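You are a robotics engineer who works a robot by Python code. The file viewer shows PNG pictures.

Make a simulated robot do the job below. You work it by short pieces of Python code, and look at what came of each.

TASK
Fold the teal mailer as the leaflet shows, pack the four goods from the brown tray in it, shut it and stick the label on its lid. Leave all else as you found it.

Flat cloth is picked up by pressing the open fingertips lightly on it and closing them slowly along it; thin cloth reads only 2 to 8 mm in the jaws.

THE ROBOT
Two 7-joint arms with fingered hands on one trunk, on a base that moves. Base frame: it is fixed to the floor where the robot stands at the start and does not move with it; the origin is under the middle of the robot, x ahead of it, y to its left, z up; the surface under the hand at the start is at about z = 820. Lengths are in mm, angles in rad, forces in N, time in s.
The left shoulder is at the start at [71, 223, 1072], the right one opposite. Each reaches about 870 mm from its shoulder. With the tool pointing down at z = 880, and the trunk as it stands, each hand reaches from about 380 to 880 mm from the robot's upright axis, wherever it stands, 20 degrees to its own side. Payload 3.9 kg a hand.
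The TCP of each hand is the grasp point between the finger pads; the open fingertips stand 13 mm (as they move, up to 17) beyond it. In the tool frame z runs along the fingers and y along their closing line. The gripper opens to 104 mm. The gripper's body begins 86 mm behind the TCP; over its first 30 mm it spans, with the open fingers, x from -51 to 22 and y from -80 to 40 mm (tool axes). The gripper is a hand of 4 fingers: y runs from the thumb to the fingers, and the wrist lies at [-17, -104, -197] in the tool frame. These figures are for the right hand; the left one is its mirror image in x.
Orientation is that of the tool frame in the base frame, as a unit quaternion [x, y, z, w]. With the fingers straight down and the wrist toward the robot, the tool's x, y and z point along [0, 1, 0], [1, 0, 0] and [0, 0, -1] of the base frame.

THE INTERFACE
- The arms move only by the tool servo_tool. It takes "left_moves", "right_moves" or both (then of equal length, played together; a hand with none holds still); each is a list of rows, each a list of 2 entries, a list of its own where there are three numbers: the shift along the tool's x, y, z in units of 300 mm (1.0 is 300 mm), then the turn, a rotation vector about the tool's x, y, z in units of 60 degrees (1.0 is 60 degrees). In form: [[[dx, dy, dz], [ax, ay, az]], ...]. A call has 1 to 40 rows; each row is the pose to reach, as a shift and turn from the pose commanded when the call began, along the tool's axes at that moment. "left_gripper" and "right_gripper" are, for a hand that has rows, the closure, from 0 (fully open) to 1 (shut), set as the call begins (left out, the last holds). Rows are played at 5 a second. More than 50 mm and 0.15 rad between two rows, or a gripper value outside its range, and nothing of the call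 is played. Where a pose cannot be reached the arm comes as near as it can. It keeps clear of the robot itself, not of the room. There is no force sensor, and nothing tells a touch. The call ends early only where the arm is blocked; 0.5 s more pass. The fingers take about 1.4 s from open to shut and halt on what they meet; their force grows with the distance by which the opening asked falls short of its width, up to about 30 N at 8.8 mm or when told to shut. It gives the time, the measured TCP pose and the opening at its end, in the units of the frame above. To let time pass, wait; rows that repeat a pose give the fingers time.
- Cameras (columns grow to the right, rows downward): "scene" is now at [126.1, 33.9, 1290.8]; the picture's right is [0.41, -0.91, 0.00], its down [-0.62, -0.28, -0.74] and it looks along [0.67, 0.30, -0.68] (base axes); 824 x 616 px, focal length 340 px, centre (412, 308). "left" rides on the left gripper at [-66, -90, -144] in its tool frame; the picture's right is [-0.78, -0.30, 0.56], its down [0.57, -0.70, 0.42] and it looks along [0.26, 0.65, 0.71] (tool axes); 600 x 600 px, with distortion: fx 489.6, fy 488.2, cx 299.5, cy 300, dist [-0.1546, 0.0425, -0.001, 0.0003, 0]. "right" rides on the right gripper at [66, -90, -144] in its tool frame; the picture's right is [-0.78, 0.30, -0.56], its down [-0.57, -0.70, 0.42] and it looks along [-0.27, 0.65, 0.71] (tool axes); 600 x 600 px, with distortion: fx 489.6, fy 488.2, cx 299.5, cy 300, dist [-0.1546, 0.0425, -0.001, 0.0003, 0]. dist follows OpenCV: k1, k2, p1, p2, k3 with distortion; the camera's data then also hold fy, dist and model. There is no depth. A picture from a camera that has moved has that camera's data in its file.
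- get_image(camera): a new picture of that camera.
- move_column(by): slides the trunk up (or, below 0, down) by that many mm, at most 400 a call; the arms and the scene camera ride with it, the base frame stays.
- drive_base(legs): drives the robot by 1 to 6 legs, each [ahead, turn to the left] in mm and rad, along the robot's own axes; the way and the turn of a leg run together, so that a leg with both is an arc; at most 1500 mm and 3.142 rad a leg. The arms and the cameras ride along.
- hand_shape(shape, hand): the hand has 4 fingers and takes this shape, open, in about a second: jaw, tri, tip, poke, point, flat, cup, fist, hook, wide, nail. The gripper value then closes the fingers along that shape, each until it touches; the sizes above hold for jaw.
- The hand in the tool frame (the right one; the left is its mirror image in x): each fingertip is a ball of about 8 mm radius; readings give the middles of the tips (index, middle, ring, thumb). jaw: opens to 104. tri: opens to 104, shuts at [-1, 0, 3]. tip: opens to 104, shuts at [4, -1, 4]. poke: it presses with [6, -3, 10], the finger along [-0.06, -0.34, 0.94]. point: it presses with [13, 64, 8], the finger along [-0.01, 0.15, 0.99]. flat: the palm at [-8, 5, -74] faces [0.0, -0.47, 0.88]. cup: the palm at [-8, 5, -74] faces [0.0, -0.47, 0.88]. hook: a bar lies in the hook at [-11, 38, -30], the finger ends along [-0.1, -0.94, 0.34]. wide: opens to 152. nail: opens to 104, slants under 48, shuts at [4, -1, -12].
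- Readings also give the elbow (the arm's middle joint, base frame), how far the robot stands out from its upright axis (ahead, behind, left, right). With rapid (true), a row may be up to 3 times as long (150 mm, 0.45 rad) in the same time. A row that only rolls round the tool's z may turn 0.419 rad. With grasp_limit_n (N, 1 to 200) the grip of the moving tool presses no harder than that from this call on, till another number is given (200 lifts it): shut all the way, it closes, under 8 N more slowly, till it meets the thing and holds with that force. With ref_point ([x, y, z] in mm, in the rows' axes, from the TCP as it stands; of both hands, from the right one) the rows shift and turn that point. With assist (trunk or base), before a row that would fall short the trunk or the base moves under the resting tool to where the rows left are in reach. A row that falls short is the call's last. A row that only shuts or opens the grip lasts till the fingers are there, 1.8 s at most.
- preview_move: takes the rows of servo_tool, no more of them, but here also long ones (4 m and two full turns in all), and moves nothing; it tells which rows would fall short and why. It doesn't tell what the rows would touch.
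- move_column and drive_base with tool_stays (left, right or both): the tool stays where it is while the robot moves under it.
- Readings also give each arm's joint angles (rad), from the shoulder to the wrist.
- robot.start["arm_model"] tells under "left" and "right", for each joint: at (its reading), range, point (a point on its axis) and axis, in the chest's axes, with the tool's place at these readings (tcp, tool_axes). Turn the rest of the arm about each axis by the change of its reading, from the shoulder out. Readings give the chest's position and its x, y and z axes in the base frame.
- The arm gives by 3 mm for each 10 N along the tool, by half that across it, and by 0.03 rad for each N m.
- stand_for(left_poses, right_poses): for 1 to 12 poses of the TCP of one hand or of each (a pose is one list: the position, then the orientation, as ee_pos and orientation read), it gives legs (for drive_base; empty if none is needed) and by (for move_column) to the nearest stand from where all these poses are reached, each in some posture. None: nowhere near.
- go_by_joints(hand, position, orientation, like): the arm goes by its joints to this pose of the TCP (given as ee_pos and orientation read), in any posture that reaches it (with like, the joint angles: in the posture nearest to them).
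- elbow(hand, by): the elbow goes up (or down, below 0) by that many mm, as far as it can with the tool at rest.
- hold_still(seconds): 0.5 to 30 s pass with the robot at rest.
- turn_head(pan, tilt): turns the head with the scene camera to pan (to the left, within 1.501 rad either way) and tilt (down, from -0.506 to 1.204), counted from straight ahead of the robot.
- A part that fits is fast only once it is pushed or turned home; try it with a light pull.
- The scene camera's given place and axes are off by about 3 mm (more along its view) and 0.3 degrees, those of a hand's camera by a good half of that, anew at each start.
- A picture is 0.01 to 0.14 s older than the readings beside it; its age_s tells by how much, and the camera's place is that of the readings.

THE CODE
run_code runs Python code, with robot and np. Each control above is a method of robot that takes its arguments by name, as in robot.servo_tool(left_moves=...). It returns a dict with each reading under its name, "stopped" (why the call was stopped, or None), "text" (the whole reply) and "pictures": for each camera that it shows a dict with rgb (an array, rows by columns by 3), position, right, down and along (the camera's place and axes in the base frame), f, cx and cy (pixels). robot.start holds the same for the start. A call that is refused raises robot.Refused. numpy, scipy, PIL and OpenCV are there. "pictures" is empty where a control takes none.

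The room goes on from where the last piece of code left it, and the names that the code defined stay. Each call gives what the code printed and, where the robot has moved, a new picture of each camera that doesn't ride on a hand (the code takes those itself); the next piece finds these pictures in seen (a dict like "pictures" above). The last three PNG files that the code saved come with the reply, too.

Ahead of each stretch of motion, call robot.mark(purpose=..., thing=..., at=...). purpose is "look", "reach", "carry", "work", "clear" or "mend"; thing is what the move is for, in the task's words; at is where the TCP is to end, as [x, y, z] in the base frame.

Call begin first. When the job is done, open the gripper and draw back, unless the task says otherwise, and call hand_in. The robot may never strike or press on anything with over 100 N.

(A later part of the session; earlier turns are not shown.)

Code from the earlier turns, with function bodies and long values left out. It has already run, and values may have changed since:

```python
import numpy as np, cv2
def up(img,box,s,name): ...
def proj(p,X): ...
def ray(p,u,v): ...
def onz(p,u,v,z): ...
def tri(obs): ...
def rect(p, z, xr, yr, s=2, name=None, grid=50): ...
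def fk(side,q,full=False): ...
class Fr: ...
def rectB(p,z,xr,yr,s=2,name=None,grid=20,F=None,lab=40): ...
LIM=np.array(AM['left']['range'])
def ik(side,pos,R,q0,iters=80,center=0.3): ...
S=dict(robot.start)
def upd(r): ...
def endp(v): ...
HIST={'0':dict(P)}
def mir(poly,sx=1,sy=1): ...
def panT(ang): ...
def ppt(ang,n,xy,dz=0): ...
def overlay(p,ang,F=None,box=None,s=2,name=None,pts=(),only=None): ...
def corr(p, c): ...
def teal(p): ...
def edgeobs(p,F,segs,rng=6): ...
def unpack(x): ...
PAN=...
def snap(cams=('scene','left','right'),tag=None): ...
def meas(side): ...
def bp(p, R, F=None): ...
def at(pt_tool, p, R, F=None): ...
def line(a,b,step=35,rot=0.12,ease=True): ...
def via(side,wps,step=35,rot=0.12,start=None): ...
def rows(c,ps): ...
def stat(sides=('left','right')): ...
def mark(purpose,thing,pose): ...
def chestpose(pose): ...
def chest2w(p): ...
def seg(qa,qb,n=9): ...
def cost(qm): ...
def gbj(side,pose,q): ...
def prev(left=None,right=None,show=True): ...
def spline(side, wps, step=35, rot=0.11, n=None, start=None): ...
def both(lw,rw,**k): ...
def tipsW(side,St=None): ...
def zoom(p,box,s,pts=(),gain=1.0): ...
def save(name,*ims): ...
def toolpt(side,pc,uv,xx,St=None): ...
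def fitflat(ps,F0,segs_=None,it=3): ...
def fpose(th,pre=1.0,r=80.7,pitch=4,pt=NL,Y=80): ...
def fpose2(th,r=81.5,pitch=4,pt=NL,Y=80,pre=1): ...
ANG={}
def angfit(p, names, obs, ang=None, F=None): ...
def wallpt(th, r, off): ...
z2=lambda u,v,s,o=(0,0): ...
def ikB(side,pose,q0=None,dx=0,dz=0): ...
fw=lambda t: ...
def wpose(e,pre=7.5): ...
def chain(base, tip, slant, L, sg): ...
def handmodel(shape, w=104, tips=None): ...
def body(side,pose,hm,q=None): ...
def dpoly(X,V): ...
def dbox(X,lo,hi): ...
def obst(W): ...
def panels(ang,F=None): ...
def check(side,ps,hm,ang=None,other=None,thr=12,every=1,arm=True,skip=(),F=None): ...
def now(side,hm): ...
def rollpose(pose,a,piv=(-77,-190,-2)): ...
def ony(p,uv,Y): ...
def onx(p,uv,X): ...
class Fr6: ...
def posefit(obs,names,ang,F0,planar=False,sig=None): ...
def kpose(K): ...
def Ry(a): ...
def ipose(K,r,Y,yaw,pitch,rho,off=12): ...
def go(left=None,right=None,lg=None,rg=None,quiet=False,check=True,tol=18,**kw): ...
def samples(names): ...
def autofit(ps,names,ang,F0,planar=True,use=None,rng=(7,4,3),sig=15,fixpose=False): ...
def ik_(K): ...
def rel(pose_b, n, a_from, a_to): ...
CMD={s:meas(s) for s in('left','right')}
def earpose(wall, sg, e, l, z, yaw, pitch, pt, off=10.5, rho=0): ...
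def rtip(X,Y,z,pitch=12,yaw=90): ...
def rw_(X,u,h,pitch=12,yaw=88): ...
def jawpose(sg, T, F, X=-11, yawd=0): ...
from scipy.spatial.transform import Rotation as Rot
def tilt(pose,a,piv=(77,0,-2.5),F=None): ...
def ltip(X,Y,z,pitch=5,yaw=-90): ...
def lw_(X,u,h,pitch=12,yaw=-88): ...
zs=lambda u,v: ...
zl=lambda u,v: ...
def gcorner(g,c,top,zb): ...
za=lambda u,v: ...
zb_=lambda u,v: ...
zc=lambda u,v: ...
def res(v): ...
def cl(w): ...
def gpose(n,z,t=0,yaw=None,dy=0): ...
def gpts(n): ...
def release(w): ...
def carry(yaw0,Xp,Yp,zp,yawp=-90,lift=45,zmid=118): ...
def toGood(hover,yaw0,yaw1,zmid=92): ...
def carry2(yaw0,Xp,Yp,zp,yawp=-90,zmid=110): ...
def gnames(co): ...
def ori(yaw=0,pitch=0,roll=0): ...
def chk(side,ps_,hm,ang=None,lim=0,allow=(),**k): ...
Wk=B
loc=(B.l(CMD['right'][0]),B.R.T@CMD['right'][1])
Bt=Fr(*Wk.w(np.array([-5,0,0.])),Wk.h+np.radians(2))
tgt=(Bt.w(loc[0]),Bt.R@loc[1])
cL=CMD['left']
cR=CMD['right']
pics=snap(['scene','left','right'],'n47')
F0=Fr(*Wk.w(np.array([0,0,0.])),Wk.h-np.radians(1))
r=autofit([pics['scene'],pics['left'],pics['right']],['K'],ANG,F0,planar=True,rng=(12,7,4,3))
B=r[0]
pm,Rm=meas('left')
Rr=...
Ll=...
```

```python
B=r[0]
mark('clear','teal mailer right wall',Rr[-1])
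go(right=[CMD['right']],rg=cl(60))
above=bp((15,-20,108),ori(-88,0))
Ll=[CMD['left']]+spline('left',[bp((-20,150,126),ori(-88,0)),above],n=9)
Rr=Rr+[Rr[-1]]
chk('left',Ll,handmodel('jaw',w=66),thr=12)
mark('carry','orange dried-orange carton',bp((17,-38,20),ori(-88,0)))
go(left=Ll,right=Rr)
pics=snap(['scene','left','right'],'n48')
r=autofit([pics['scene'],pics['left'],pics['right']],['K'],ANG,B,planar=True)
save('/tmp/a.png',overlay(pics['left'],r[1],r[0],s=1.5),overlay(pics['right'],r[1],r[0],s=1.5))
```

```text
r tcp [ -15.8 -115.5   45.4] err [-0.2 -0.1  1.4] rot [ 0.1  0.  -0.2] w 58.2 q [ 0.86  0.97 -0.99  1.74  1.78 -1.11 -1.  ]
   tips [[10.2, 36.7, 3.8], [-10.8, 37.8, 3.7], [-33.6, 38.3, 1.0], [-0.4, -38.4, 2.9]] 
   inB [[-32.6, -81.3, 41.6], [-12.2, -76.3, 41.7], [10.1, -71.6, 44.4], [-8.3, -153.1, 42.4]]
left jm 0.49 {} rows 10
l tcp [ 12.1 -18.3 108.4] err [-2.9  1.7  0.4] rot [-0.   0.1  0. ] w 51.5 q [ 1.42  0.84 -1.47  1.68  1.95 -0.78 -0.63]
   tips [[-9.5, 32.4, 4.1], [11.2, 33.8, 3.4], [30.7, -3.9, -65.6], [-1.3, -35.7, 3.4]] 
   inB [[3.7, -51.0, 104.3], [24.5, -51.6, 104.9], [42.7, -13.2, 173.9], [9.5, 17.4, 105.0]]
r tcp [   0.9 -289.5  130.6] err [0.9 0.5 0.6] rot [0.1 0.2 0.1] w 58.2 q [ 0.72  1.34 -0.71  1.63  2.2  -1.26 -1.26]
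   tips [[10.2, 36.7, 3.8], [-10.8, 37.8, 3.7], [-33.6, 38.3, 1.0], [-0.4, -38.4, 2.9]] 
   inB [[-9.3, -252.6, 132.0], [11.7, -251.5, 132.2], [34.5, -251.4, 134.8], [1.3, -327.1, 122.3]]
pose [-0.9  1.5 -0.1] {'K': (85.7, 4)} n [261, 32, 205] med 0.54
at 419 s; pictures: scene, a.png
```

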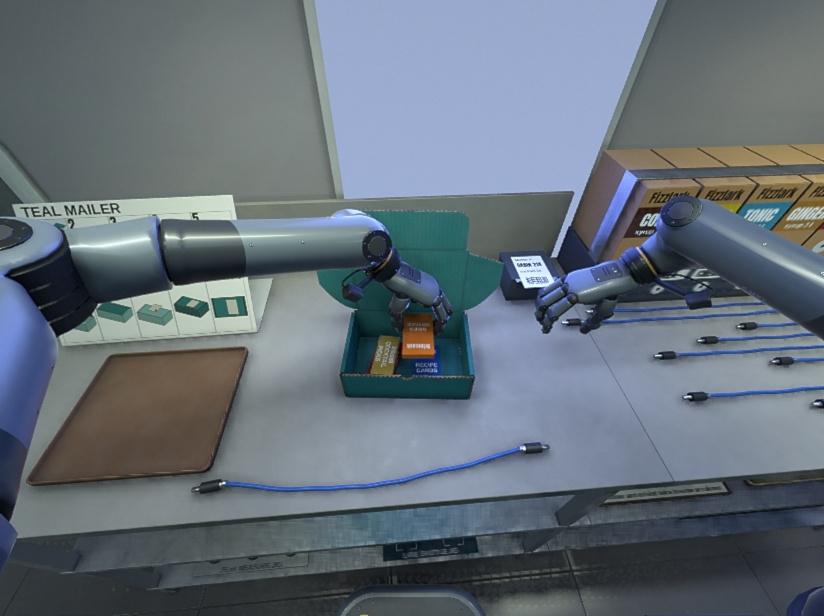

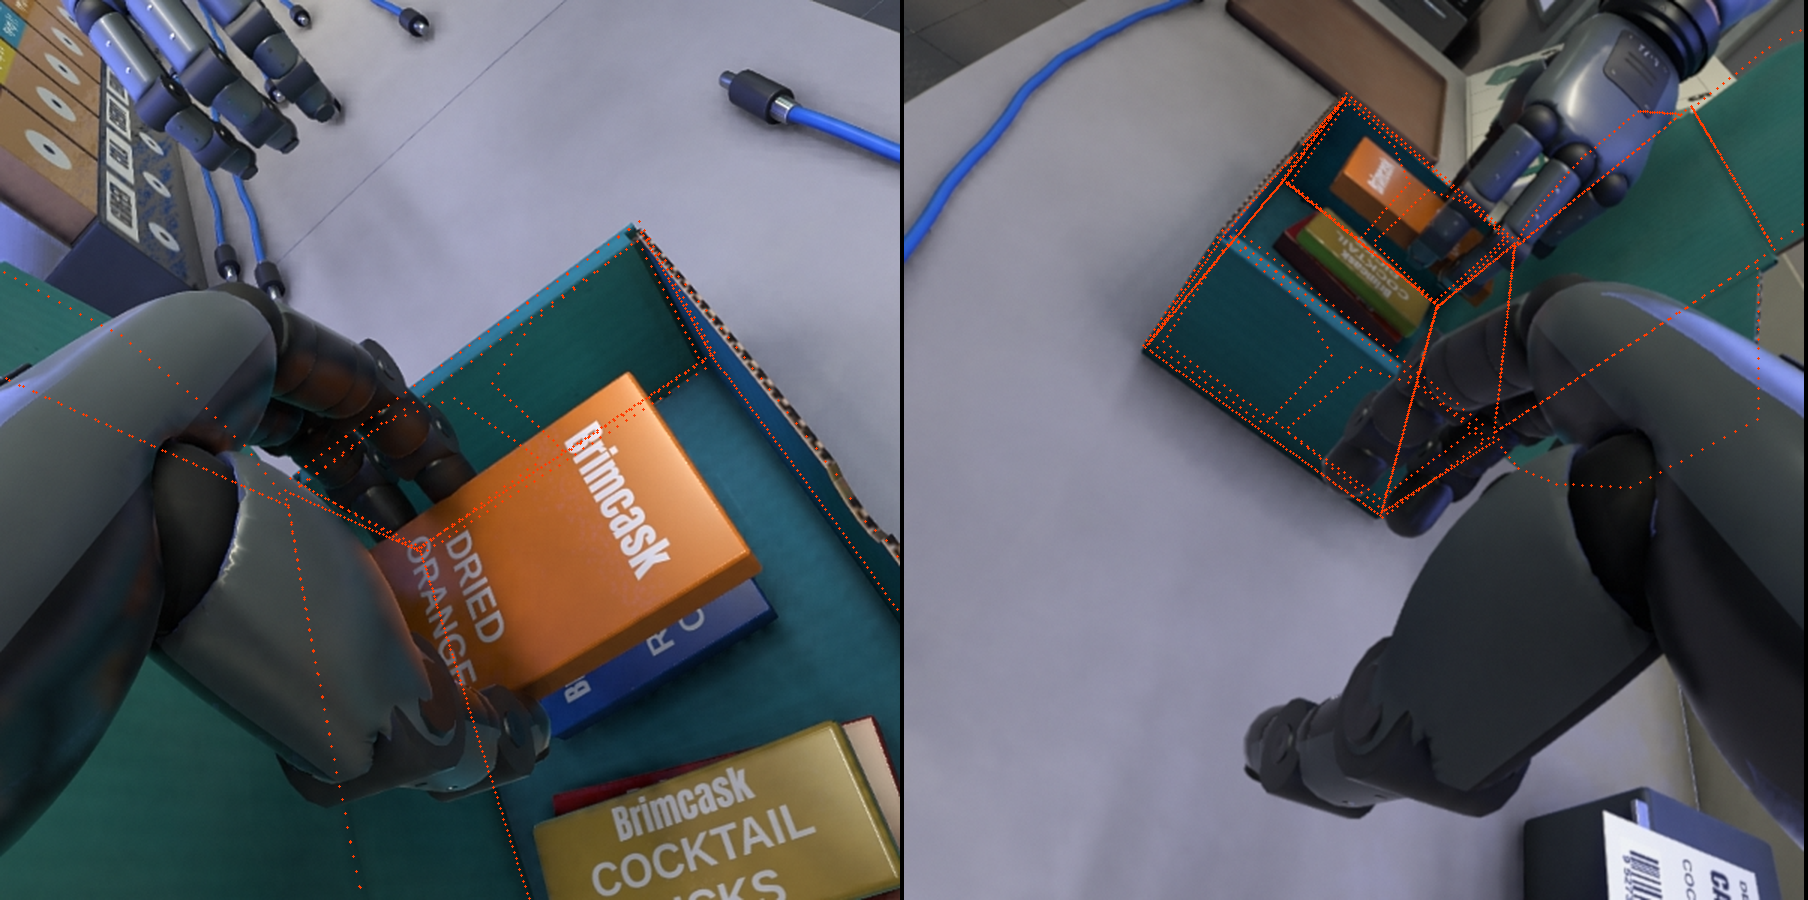

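```python
B=r[0]
Ll=spline('left',[bp((19,-39,70),ori(-88,0)),bp((19,-39,32),ori(-88,0))],n=3)+[bp((19,-39,21),ori(-88,0))]
chk('left',Ll,handmodel('jaw',w=66),thr=12)
go(left=Ll)
pics=snap(['scene','left'],'n49')
save('/tmp/a.png',zoom(pics['left'],(0,0,600,600),1.5),zoom(pics['scene'],(330,300,490,410),5.5,gain=1.3))
```

```text
left jm 0.9 {'table': (12, 'm2', 3), 'base': (9, 'm2', 3), 'iR': (10, 'm0', 2)} rows 4
l tcp [ 16.9 -39.1  25.6] err [-2.1 -0.1  4.6] rot [0. 0. 0.] w 50.9 q [ 1.31  0.68 -1.52  1.52  1.88 -0.69 -0.7 ]
   tips [[-9.5, 32.4, 4.1], [11.4, 34.0, 4.2], [30.7, -3.9, -65.6], [0.4, -34.5, 3.5]] 
   inB [[8.6, -71.8, 21.5], [29.5, -72.6, 21.4], [47.5, -34.1, 91.2], [16.1, -4.6, 22.1]]
at 420 s; pictures: scene, a.png
```

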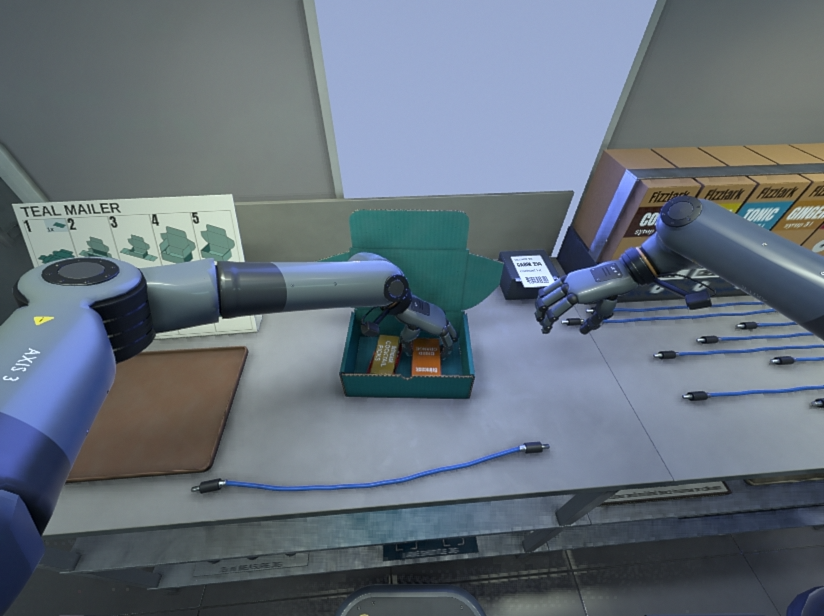

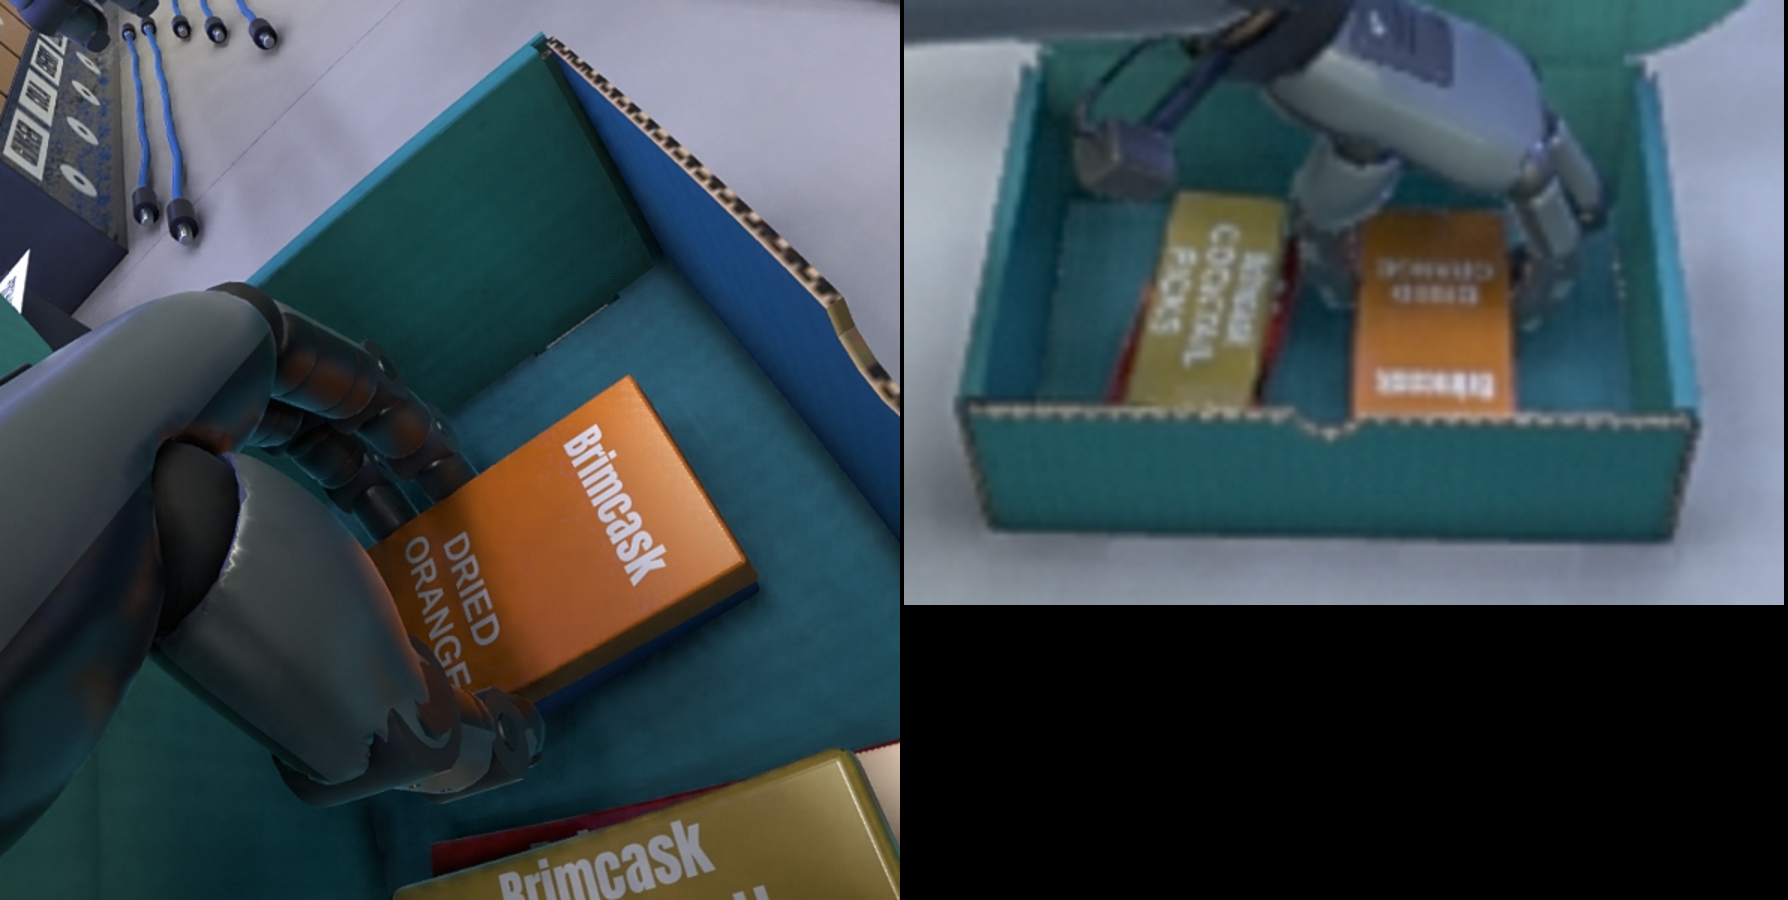

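```python
HT=handmodel('jaw',tips=[[11.3,58.7,3],[-11,58.7,4.5],[-30,-6.5,-52],[0,-59,1.2]])
TI={'right':np.array([11.3,58.7,3.]),'left':np.array([-11.3,58.7,3.])}
def wingpose(side,e,d,yaw,pitch=16,z=172,off=10.,dX=0):
    sg=1 if side=='left' else -1
    hx=77+z*np.tan(np.radians(4.5))+dX; er=np.radians(e)
    pt=np.array([hx-d*np.sin(er)+off*np.cos(er),sg*(109.7+d*np.cos(er)+off*np.sin(er)),z])
    return at(TI[side],pt,ori(-sg*yaw,pitch))
WF=[(5,62,84),(30,61,80),(60,58,72),(90,55,62),(115,53,50),(135,52,40)]
for side in ('left','right'):
    for e,d_,yw_ in WF:
        print(side,e,np.round(B.l(wingpose(side,e,d_,yw_)[0])),end=' ')
        check(side,[wingpose(side,e,d_,yw_)],HT,ang=ANG|{'wL':e,'wR':e},thr=12)
```

```text
left 5 [100. 230. 159.] left jm 0.5 {'wL': (-5, 'i1', 0)}
left 30 [ 70. 226. 159.] left jm 0.46 {'wL': (-3, 'i2', 0)}
left 60 [ 38. 205. 159.] left jm 0.47 {'wL': (-3, 'i2', 0)}
left 90 [ 19. 176. 159.] left jm 0.57 {'wL': (-2, 'i2', 0)}
left 115 [ 10. 147. 159.] left jm 0.34 {'wL': (-1, 'i2', 0)}
left 135 [ 10. 125. 159.] left jm 0.3 {'lid': (8, 'r2', 0), 'wL': (-1, 'i2', 0)}
right 5 [ 100. -230.  159.] right jm 0.7 {'wR': (-5, 'i1', 0)}
right 30 [  70. -226.  159.] right jm 0.73 {'wR': (-3, 'i2', 0)}
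right 60 [  38. -205.  159.] right jm 0.71 {'wR': (-3, 'i2', 0)}
right 90 [  19. -176.  159.] right jm 0.46 {'wR': (-2, 'i2', 0)}
right 115 [  10. -147.  159.] right jm 0.29 {'wR': (-1, 'i2', 0)}
right 135 [  10. -125.  159.] right jm 0.26 {'lid': (8, 'r2', 0), 'wR': (-1, 'i2', 0)}
at 420 s; pictures: none, as the robot has not moved
```

```python
import inspect
print(ANG)
print(B.o,B.h)
stat()
print(S.keys())
```

```text
{'F': 90, 'wL': 0, 'wR': -12, 'eKL': 90, 'eKR': 90, 'K': 85, 'lid': 0, 'eFL': 90, 'eFR': 90, 'sR': 90, 'pR': 90, 'iR': 90, 'sL': 90, 'pL': 90, 'iL': 90}
[701.90258521 210.93116618 821.53937427] -0.2821220679130303
l tcp [ 16.9 -39.1  25.6] err [-2.1 -0.1  4.6] rot [0. 0. 0.] w 50.9 q [ 1.31  0.68 -1.52  1.52  1.88 -0.69 -0.7 ]
   tips [[-9.5, 32.4, 4.1], [11.4, 34.0, 4.2], [30.7, -3.9, -65.6], [0.4, -34.5, 3.5]] 
   inB [[8.6, -71.8, 21.5], [29.5, -72.6, 21.4], [47.5, -34.1, 91.2], [16.1, -4.6, 22.1]]
r tcp [   1.9 -291.3  130.9] err [0.5 0.1 0.9] rot [ 0.1  0.1 -0.1] w 58.2 q [ 0.72  1.34 -0.71  1.63  2.2  -1.26 -1.26]
   tips [[10.2, 36.7, 3.8], [-10.8, 37.8, 3.7], [-33.6, 38.3, 1.0], [-0.4, -38.4, 2.9]] 
   inB [[-8.3, -254.5, 132.3], [12.7, -253.4, 132.5], [35.5, -253.2, 135.2], [2.3, -328.9, 122.6]]
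dict_keys(['stopped', 'text', 'clock', 'left_ee_pos', 'left_orientation', 'left_grip_width', 'left_shape', 'left_fingertips', 'left_joint angles', 'left_elbow', 'right_ee_pos', 'right_orientation', 'right_grip_width', 'right_shape', 'right_fingertips', 'right_joint angles', 'right_elbow', 'trunk travel left (down, up)', 'robot x, y, heading', 'stands out', 'chest position', 'chest axes', 'head pan, tilt', 'pictures', 'arm_model', 'taken', 'left hand out of reach, approached as far as the arm can', "left joints allow a turn about the tool's z of", "right joints allow a turn about the tool's z of"])
at 420 s; pictures: none, as the robot has not moved
```

```python
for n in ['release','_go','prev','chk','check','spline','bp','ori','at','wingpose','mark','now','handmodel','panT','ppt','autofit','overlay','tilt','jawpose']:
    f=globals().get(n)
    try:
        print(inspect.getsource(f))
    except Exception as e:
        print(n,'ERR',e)
print(PAN)
pics=snap(tag='m0')
save('a',zoom(pics['scene'],(230,190,610,460),3))
save('b',pics['left']['rgb'],pics['right']['rgb'])
```

```text
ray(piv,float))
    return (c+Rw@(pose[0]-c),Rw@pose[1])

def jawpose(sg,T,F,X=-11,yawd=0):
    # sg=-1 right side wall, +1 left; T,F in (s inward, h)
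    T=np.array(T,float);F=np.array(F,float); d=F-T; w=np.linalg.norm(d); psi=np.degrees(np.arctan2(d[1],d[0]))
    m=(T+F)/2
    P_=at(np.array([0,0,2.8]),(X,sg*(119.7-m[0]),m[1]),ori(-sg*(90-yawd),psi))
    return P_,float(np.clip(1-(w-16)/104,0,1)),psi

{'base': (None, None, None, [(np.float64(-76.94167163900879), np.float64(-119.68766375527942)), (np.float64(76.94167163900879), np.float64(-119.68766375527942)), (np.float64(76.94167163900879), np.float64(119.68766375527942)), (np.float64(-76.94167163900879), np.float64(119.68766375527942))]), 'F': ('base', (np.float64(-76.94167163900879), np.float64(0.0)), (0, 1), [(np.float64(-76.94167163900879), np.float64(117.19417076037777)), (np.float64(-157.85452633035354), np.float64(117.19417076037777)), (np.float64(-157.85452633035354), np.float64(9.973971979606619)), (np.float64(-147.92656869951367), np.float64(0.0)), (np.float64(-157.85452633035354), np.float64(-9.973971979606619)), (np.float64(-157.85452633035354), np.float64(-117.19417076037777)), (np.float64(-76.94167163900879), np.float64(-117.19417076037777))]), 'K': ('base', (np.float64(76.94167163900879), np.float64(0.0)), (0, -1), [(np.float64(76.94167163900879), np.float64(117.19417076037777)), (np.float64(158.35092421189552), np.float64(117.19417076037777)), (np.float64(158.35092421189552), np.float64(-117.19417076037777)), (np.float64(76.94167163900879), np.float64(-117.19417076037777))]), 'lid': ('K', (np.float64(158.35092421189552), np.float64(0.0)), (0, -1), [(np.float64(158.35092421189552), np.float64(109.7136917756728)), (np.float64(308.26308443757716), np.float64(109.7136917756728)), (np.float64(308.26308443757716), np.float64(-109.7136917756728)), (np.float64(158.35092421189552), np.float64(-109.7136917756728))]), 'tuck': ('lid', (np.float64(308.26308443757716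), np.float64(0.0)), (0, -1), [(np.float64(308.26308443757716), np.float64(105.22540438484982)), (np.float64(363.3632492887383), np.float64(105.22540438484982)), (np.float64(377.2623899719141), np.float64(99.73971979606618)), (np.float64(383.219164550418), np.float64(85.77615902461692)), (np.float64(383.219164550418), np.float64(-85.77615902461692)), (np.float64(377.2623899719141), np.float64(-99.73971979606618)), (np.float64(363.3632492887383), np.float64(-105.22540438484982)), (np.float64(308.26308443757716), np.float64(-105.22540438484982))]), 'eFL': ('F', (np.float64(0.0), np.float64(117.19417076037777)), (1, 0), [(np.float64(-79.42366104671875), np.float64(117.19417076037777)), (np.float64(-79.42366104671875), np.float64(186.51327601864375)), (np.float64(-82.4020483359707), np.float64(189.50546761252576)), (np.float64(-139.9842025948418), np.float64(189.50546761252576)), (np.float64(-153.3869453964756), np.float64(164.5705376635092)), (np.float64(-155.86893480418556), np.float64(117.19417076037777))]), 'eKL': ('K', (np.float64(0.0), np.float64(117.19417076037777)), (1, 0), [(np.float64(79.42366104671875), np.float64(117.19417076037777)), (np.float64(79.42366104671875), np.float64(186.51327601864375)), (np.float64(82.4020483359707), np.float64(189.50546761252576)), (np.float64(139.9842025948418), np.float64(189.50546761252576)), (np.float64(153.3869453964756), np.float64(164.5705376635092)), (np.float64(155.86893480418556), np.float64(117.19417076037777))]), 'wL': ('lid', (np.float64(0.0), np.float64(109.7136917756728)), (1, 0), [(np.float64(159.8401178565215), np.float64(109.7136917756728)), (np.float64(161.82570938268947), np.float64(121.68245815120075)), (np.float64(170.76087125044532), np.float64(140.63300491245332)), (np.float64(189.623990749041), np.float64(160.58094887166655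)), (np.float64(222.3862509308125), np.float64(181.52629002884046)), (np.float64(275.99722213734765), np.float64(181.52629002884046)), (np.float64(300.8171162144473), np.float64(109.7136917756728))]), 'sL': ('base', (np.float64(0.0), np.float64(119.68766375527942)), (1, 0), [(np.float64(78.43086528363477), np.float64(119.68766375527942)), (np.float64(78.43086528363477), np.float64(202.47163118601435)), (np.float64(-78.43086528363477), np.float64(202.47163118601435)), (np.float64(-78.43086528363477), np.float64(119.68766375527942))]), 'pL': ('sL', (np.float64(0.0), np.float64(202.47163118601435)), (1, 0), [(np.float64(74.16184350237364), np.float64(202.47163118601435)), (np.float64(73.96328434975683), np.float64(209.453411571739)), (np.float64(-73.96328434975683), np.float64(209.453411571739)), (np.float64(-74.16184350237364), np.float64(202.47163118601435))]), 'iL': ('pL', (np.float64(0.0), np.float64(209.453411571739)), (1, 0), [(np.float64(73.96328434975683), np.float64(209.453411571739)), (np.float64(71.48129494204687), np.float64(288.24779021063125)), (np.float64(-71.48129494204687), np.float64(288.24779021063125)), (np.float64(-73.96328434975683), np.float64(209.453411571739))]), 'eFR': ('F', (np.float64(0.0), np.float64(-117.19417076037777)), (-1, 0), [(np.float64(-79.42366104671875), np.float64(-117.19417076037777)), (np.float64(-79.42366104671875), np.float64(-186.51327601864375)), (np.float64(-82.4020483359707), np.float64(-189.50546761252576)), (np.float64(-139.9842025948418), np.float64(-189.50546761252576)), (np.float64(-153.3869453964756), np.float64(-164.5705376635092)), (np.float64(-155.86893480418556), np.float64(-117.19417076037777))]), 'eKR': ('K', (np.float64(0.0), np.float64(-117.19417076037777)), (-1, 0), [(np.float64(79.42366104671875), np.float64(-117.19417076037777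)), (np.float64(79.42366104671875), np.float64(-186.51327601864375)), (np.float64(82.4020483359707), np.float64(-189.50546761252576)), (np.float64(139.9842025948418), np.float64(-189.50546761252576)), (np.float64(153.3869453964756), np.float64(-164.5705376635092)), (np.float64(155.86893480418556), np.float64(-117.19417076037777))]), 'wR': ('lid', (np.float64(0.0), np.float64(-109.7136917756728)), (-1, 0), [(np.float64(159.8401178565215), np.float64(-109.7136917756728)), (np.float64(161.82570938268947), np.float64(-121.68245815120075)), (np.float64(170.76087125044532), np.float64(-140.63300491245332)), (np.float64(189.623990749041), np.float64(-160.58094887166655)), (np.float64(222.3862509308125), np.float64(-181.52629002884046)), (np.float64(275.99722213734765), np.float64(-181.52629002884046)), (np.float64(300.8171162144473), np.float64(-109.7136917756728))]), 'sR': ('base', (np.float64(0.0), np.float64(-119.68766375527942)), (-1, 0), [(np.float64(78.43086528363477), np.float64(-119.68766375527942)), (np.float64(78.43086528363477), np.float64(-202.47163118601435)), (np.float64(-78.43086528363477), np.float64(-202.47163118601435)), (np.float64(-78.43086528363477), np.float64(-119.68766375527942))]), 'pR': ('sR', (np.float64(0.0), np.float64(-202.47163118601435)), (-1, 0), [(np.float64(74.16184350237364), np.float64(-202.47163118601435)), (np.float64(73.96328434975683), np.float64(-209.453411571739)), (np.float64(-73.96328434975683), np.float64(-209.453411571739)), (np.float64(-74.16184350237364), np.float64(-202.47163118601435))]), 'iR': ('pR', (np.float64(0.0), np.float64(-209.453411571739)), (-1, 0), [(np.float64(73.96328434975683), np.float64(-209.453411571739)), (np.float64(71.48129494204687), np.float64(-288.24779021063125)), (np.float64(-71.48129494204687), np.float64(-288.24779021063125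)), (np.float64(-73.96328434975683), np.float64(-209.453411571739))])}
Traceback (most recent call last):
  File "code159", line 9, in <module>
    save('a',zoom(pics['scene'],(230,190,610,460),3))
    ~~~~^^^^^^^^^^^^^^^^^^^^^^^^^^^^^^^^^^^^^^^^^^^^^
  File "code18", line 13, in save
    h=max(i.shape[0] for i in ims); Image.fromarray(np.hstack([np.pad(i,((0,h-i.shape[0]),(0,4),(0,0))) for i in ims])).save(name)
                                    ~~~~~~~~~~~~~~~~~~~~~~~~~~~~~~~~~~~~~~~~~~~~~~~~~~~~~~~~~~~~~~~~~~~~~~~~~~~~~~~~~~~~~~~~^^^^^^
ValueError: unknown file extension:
at 420 s; pictures: none, as the robot has not moved
```

```python
save('a.png',zoom(pics['scene'],(230,190,610,460),3))
save('b.png',pics['left']['rgb'],pics['right']['rgb'])
```

```text
at 420 s; pictures: a.png, b.png
```

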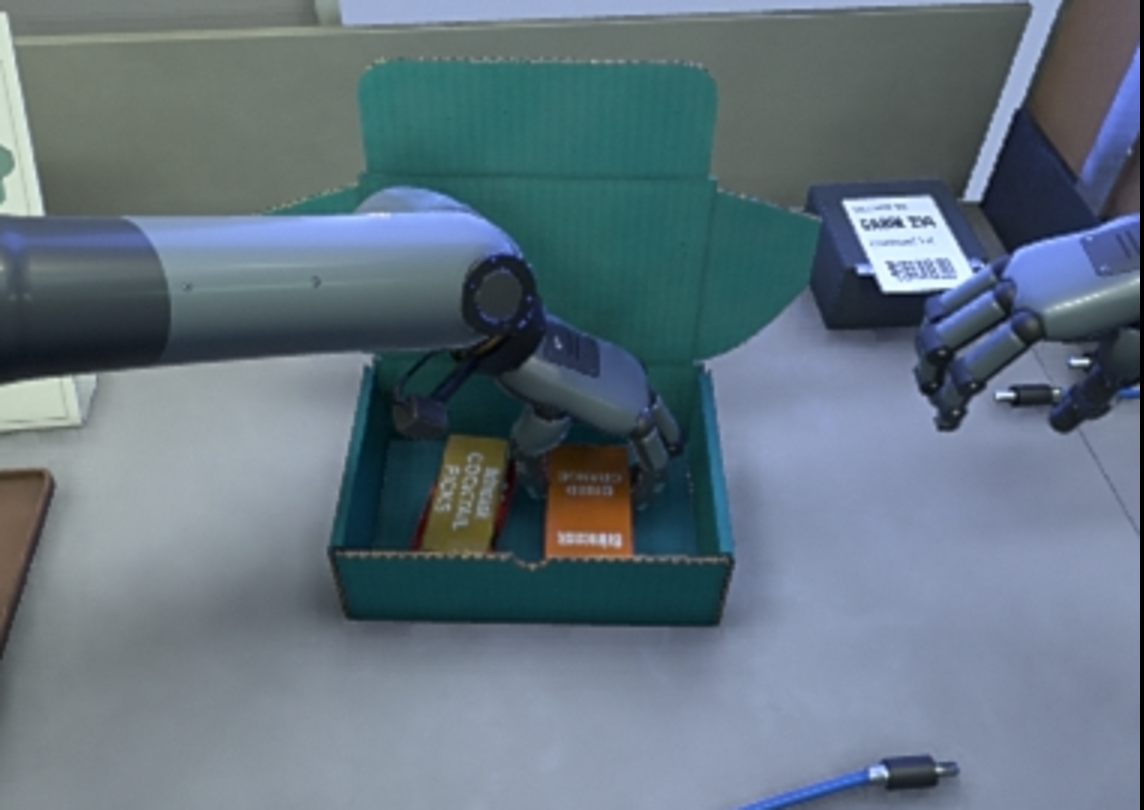

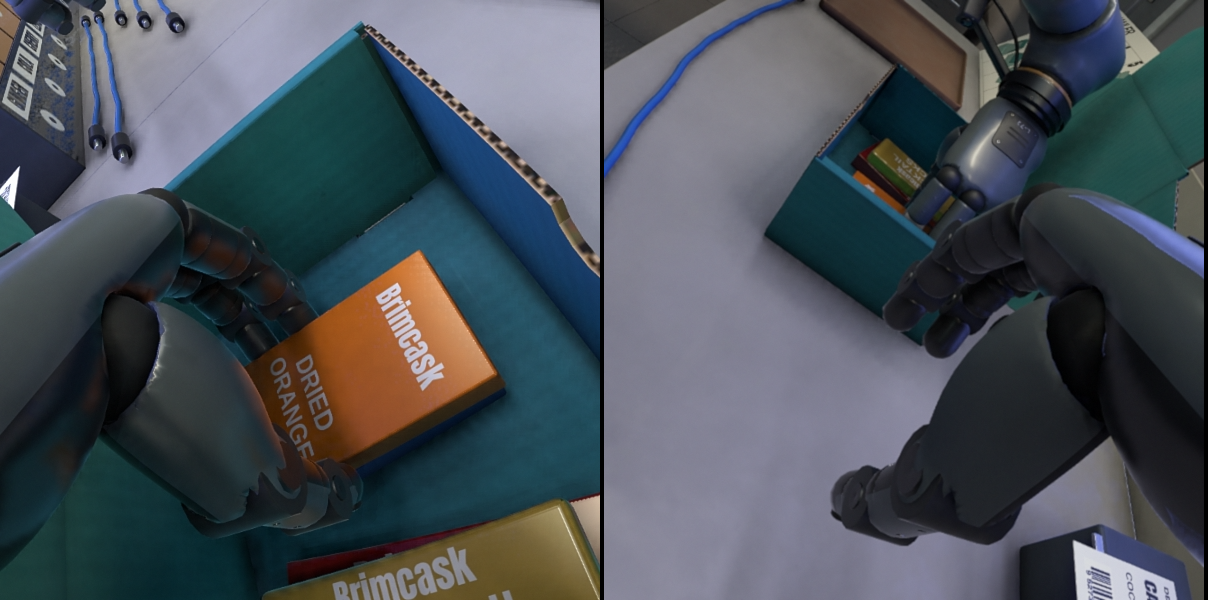

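```python
R_=ori(-88,0)
ps=[bp((19,-39,z),R_) for z in (28,46,75,110,140)]
mark('clear','orange carton',ps[-1])
release(69)
print(S['left_grip_width'])
go(left=ps)
pics=snap(tag='m1')
save('a.png',zoom(pics['scene'],(230,190,610,460),3))
save('b.png',pics['left']['rgb'],pics['right']['rgb'])
```

```text
l tcp [ 16.9 -39.   23.2] err [-2.1  0.   2.2] rot [0.1 0.1 0. ] w 69.5 q [ 1.31  0.68 -1.52  1.52  1.88 -0.69 -0.7 ]
   tips [[-11.4, 41.5, 4.2], [11.5, 41.8, 4.2], [30.5, -6.7, -56.1], [0.4, -44.2, 2.9]] 
   inB [[7.0, -80.8, 18.9], [29.9, -80.3, 18.9], [47.3, -31.3, 79.2], [15.7, 5.2, 20.3]]
69.5
l tcp [ 18.4 -40.4 143.6] err [-0.6 -1.4  3.6] rot [0.1 0.  0. ] w 68.8 q [ 1.5   0.82 -1.44  1.67  1.98 -0.83 -0.59]
   tips [[-11.4, 41.5, 4.2], [11.5, 41.8, 4.2], [29.8, -7.3, -54.5], [-0.3, -41.8, 3.6]] 
   inB [[8.4, -82.3, 139.3], [31.3, -81.8, 139.3], [47.9, -32.2, 198.1], [16.6, 1.4, 140.0]]
at 423 s; pictures: scene, a.png, b.png
```

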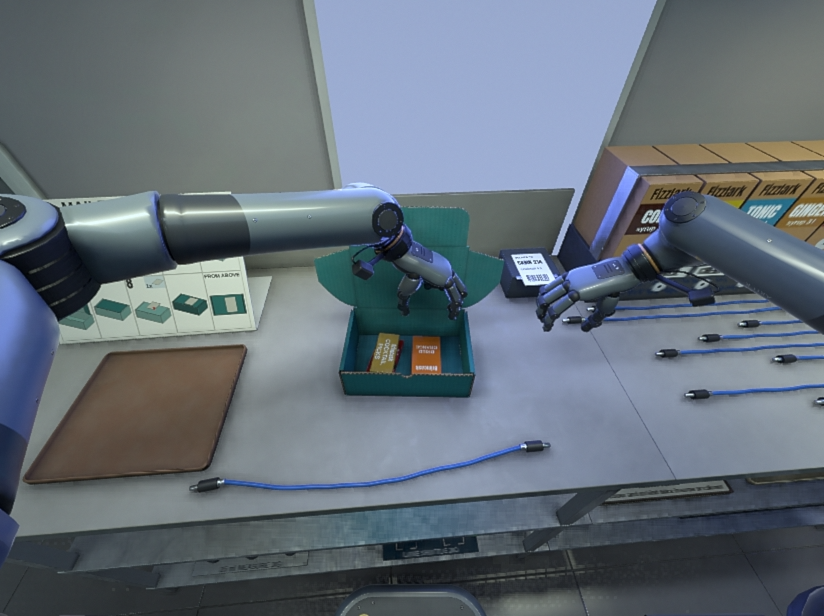

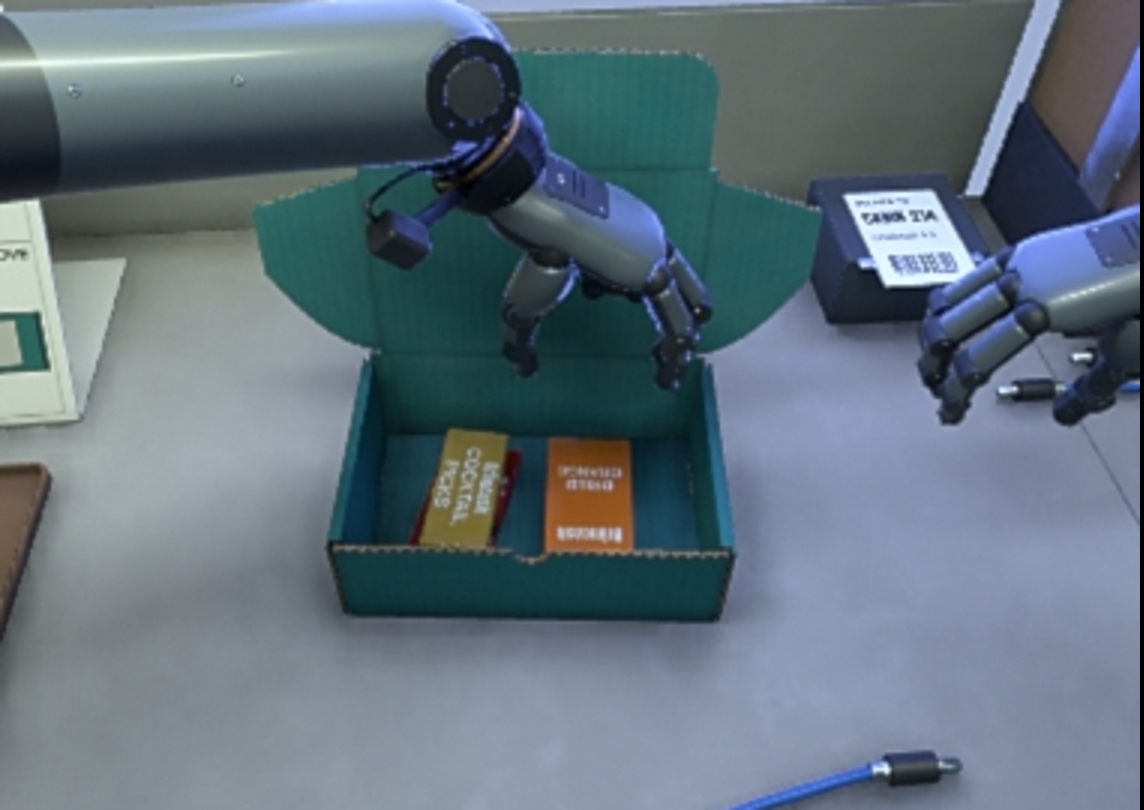

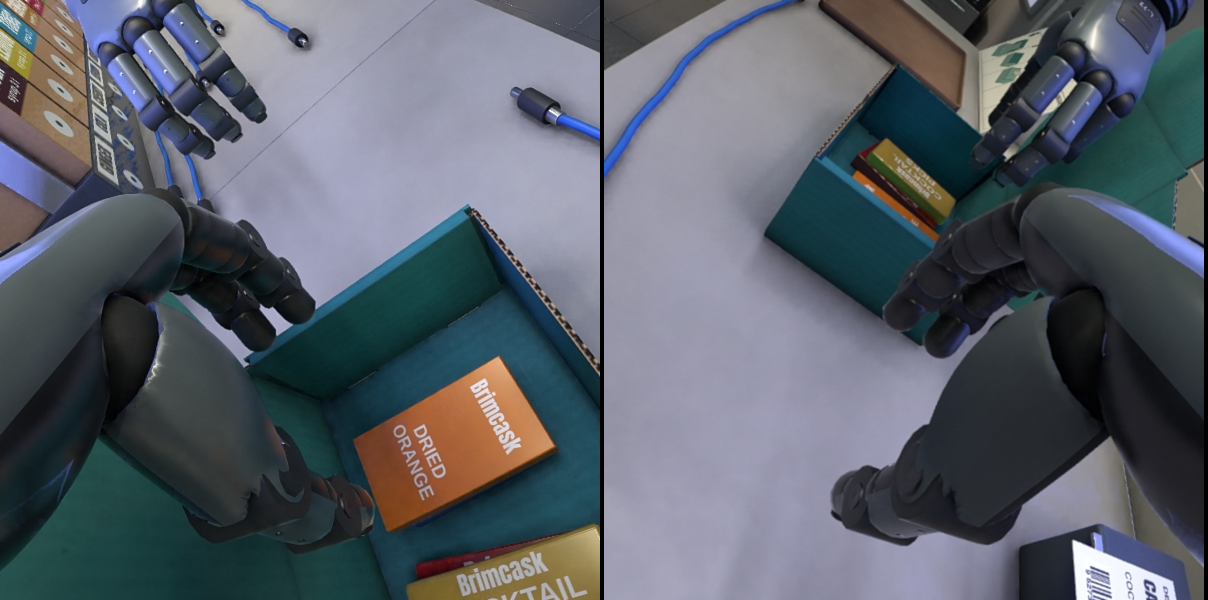

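```python
print(list(HIST.keys())[-60:])
for k in ('n32','n33','1'):
    print(k,{c:v['rgb'].shape for c,v in HIST[k].items()})
save('a.png',HIST['n32']['left']['rgb'],HIST['n33']['left']['rgb'])
save('b.png',zoom(HIST['1']['scene'],(0,0,824,616),1.5))
save('c.png',overlay(pics['scene'],ANG,B,(230,190,610,460),3))
print(TI); print(WF)
```

```text
['n23', 'n23S', 'n24', 'n24S', 'n25', 'n25S', 'n26', 'n26S', 'n27', 'n27S', 'n28', 'n28S', 'n29', 'n29S', 'n30', 'n30S', 'n31', 'n31S', 'n32', 'n32S', 'n33', 'n33S', 'n34', 'n34S', 'n35', 'n35S', 'n36', 'n36S', 'n36b', 'n36bS', 'n37', 'n37S', 'n38', 'n38S', 'n39', 'n39S', 'n40', 'n40S', 'n41', 'n41S', 'n42', 'n42S', 'n43', 'n43S', 'n44', 'n44S', 'n45', 'n45S', 'n46', 'n46S', 'n47', 'n47S', 'n48', 'n48S', 'n49', 'n49S', 'm0', 'm0S', 'm1', 'm1S']
n32 {'scene': (616, 824, 3), 'left': (600, 600, 3), 'right': (600, 600, 3)}
n33 {'left': (600, 600, 3)}
1 {'scene': (616, 824, 3), 'left': (600, 600, 3), 'right': (600, 600, 3)}
{'right': array([11.3, 58.7,  3. ]), 'left': array([-11.3,  58.7,   3. ])}
[(5, 62, 84), (30, 61, 80), (60, 58, 72), (90, 55, 62), (115, 53, 50), (135, 52, 40)]
at 423 s; pictures: a.png, b.png, c.png
```

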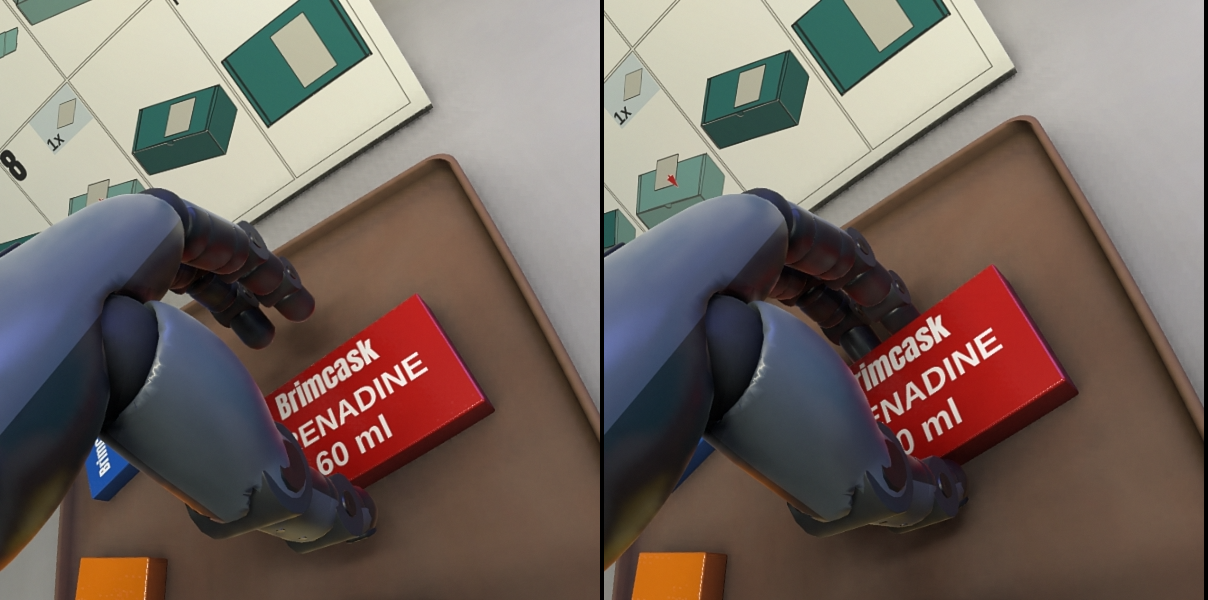

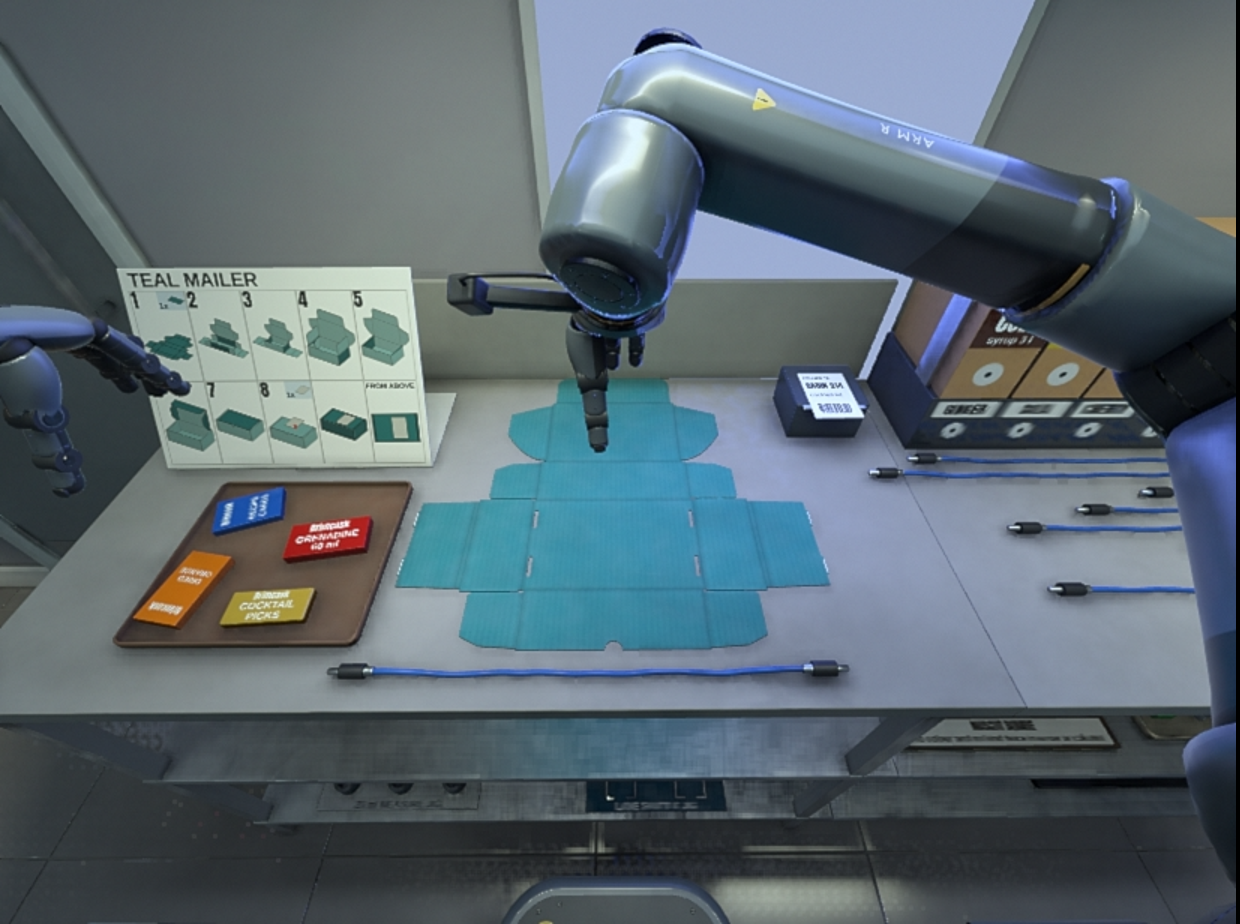

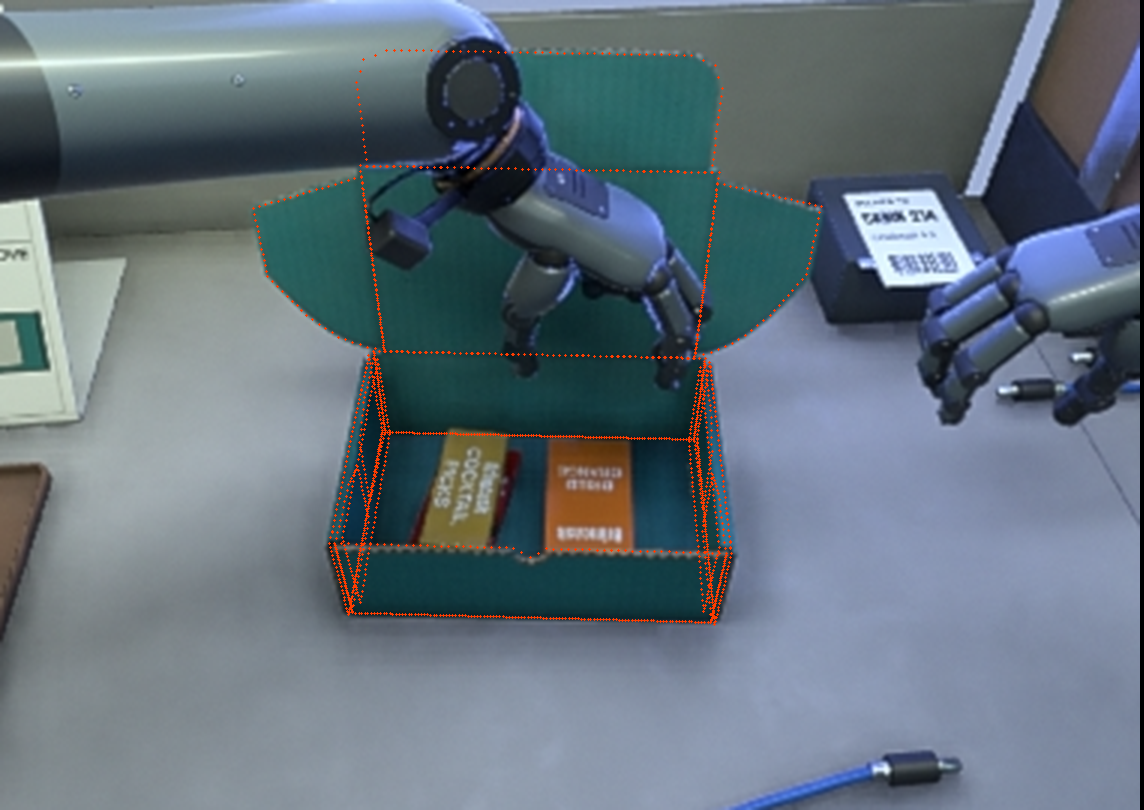

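```python
print(S['trunk travel left (down, up)'],B.l(S['chest position']))
for s in('left','right'): print([ (np.round(j['range'],2).tolist()) for j in robot.start['arm_model'][s]['joints']] if 'joints' in robot.start['arm_model'][s] else robot.start['arm_model'][s].keys())
```

```text
[-659.0, 281.0] [-541.44631613  -21.41335315  379.36062573]
dict_keys(['at', 'range', 'point', 'axis', 'slides', 'tcp', 'tool_axes'])
dict_keys(['at', 'range', 'point', 'axis', 'slides', 'tcp', 'tool_axes'])
at 423 s; pictures: none, as the robot has not moved
```

```python
def oriS(side,yaw,pitch=0,roll=0):
    # given for the left hand, mirrored for the right
    return ori(yaw,pitch,roll) if side=='left' else ori(-yaw,pitch,-roll)
def thumbT(w): return np.array([0,-(w/2+9),2.])
def wingpt(side,e,d,z,off,lid=0):
    sg=1 if side=='left' else -1
    a=dict(ANG); a['lid']=lid; n='wL' if side=='left' else 'wR'; a[n]=e
    return ppt(a,n,(158.35+(z-81),sg*(109.7+d)),-off)
def wingA(side,e,d,yaw,pitch,roll,w=104,z=178,off=12.,lid=0):
    return at(thumbT(w),wingpt(side,e,d,z,off,lid),oriS(side,yaw,pitch,roll))
def clr(side,pose,hm,ang,names,q=None,parts=None):
    N,W,Rr=body(side,pose,hm,q); P_=panels(ang); out={}
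    N=np.array(N)
    for n in names:
        d=dpoly(W,P_[n])-1.25-Rr
        if parts: d=np.where([any(k.startswith(p) for p in parts) for k in N],d,999)
        i=d.argmin(); out[n]=(round(float(d[i]),1),str(N[i]))
    return out
print(np.round(LIM,2).T)
print(wingpt('left',0,60,178,12),wingpt('left',90,60,178,12),wingpt('right',-12,60,178,12))
for side in('left','right'):
  q0=np.array(S[side+'_joint angles'])
  for pitch in(0,10):
    for roll in(0,15,30):
        row=[]
        for yaw in(-100,-110,-120,-130):
            p=wingA(side,0 if side=='left' else -12,60,yaw,pitch,roll,off=16)
            q,e,m=ik(side,*chestpose(p),q0,80)
            row.append((yaw,round(e,1),round(m,2)))
        print(side,pitch,roll,row)
```

```text
[[-1.15 -0.4  -2.57  0.03 -2.86 -2.01 -3.  ]
 [ 2.97  2.57  2.57  2.51  2.86  2.01  3.  ]]
[104.44531839 169.7        176.6835619 ] [ 32.7329398  121.71369178 182.95758206] [ 116.60848305 -165.89421495  175.61942287]
left 0 0 [(-100, np.float64(0.0), np.float64(0.51)), (-110, np.float64(0.0), np.float64(0.42)), (-120, np.float64(0.0), np.float64(0.32)), (-130, np.float64(0.0), np.float64(0.24))]
left 0 15 [(-100, np.float64(0.0), np.float64(0.76)), (-110, np.float64(0.0), np.float64(0.65)), (-120, np.float64(0.0), np.float64(0.54)), (-130, np.float64(0.0), np.float64(0.43))]
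left 0 30 [(-100, np.float64(0.0), np.float64(0.76)), (-110, np.float64(0.0), np.float64(0.82)), (-120, np.float64(0.0), np.float64(0.73)), (-130, np.float64(0.0), np.float64(0.59))]
left 10 0 [(-100, np.float64(0.0), np.float64(0.46)), (-110, np.float64(0.0), np.float64(0.33)), (-120, np.float64(0.0), np.float64(0.2)), (-130, np.float64(0.0), np.float64(0.07))]
left 10 15 [(-100, np.float64(0.0), np.float64(0.71)), (-110, np.float64(0.0), np.float64(0.58)), (-120, np.float64(0.0), np.float64(0.44)), (-130, np.float64(0.0), np.float64(0.31))]
left 10 30 [(-100, np.float64(0.0), np.float64(0.81)), (-110, np.float64(0.0), np.float64(0.79)), (-120, np.float64(0.0), np.float64(0.62)), (-130, np.float64(0.0), np.float64(0.47))]
right 0 0 [(-100, np.float64(0.0), np.float64(0.54)), (-110, np.float64(0.0), np.float64(0.45)), (-120, np.float64(0.0), np.float64(0.35)), (-130, np.float64(0.0), np.float64(0.26))]
right 0 15 [(-100, np.float64(0.0), np.float64(0.78)), (-110, np.float64(0.0), np.float64(0.68)), (-120, np.float64(0.0), np.float64(0.57)), (-130, np.float64(0.0), np.float64(0.47))]
right 0 30 [(-100, np.float64(0.0), np.float64(0.75)), (-110, np.float64(0.0), np.float64(0.81)), (-120, np.float64(0.0), np.float64(0.76)), (-130, np.float64(0.0), np.float64(0.63))]
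right 10 0 [(-100, np.float64(0.0), np.float64(0.51)), (-110, np.float64(0.0), np.float64(0.38)), (-120, np.float64(0.0), np.float64(0.25)), (-130, np.float64(0.0), np.float64(0.12))]
right 10 15 [(-100, np.float64(0.0), np.float64(0.75)), (-110, np.float64(0.0), np.float64(0.62)), (-120, np.float64(0.0), np.float64(0.49)), (-130, np.float64(0.0), np.float64(0.35))]
right 10 30 [(-100, np.float64(0.0), np.float64(0.79)), (-110, np.float64(0.0), np.float64(0.83)), (-120, np.float64(0.0), np.float64(0.67)), (-130, np.float64(0.0), np.float64(0.52))]
at 423 s; pictures: none, as the robot has not moved
```

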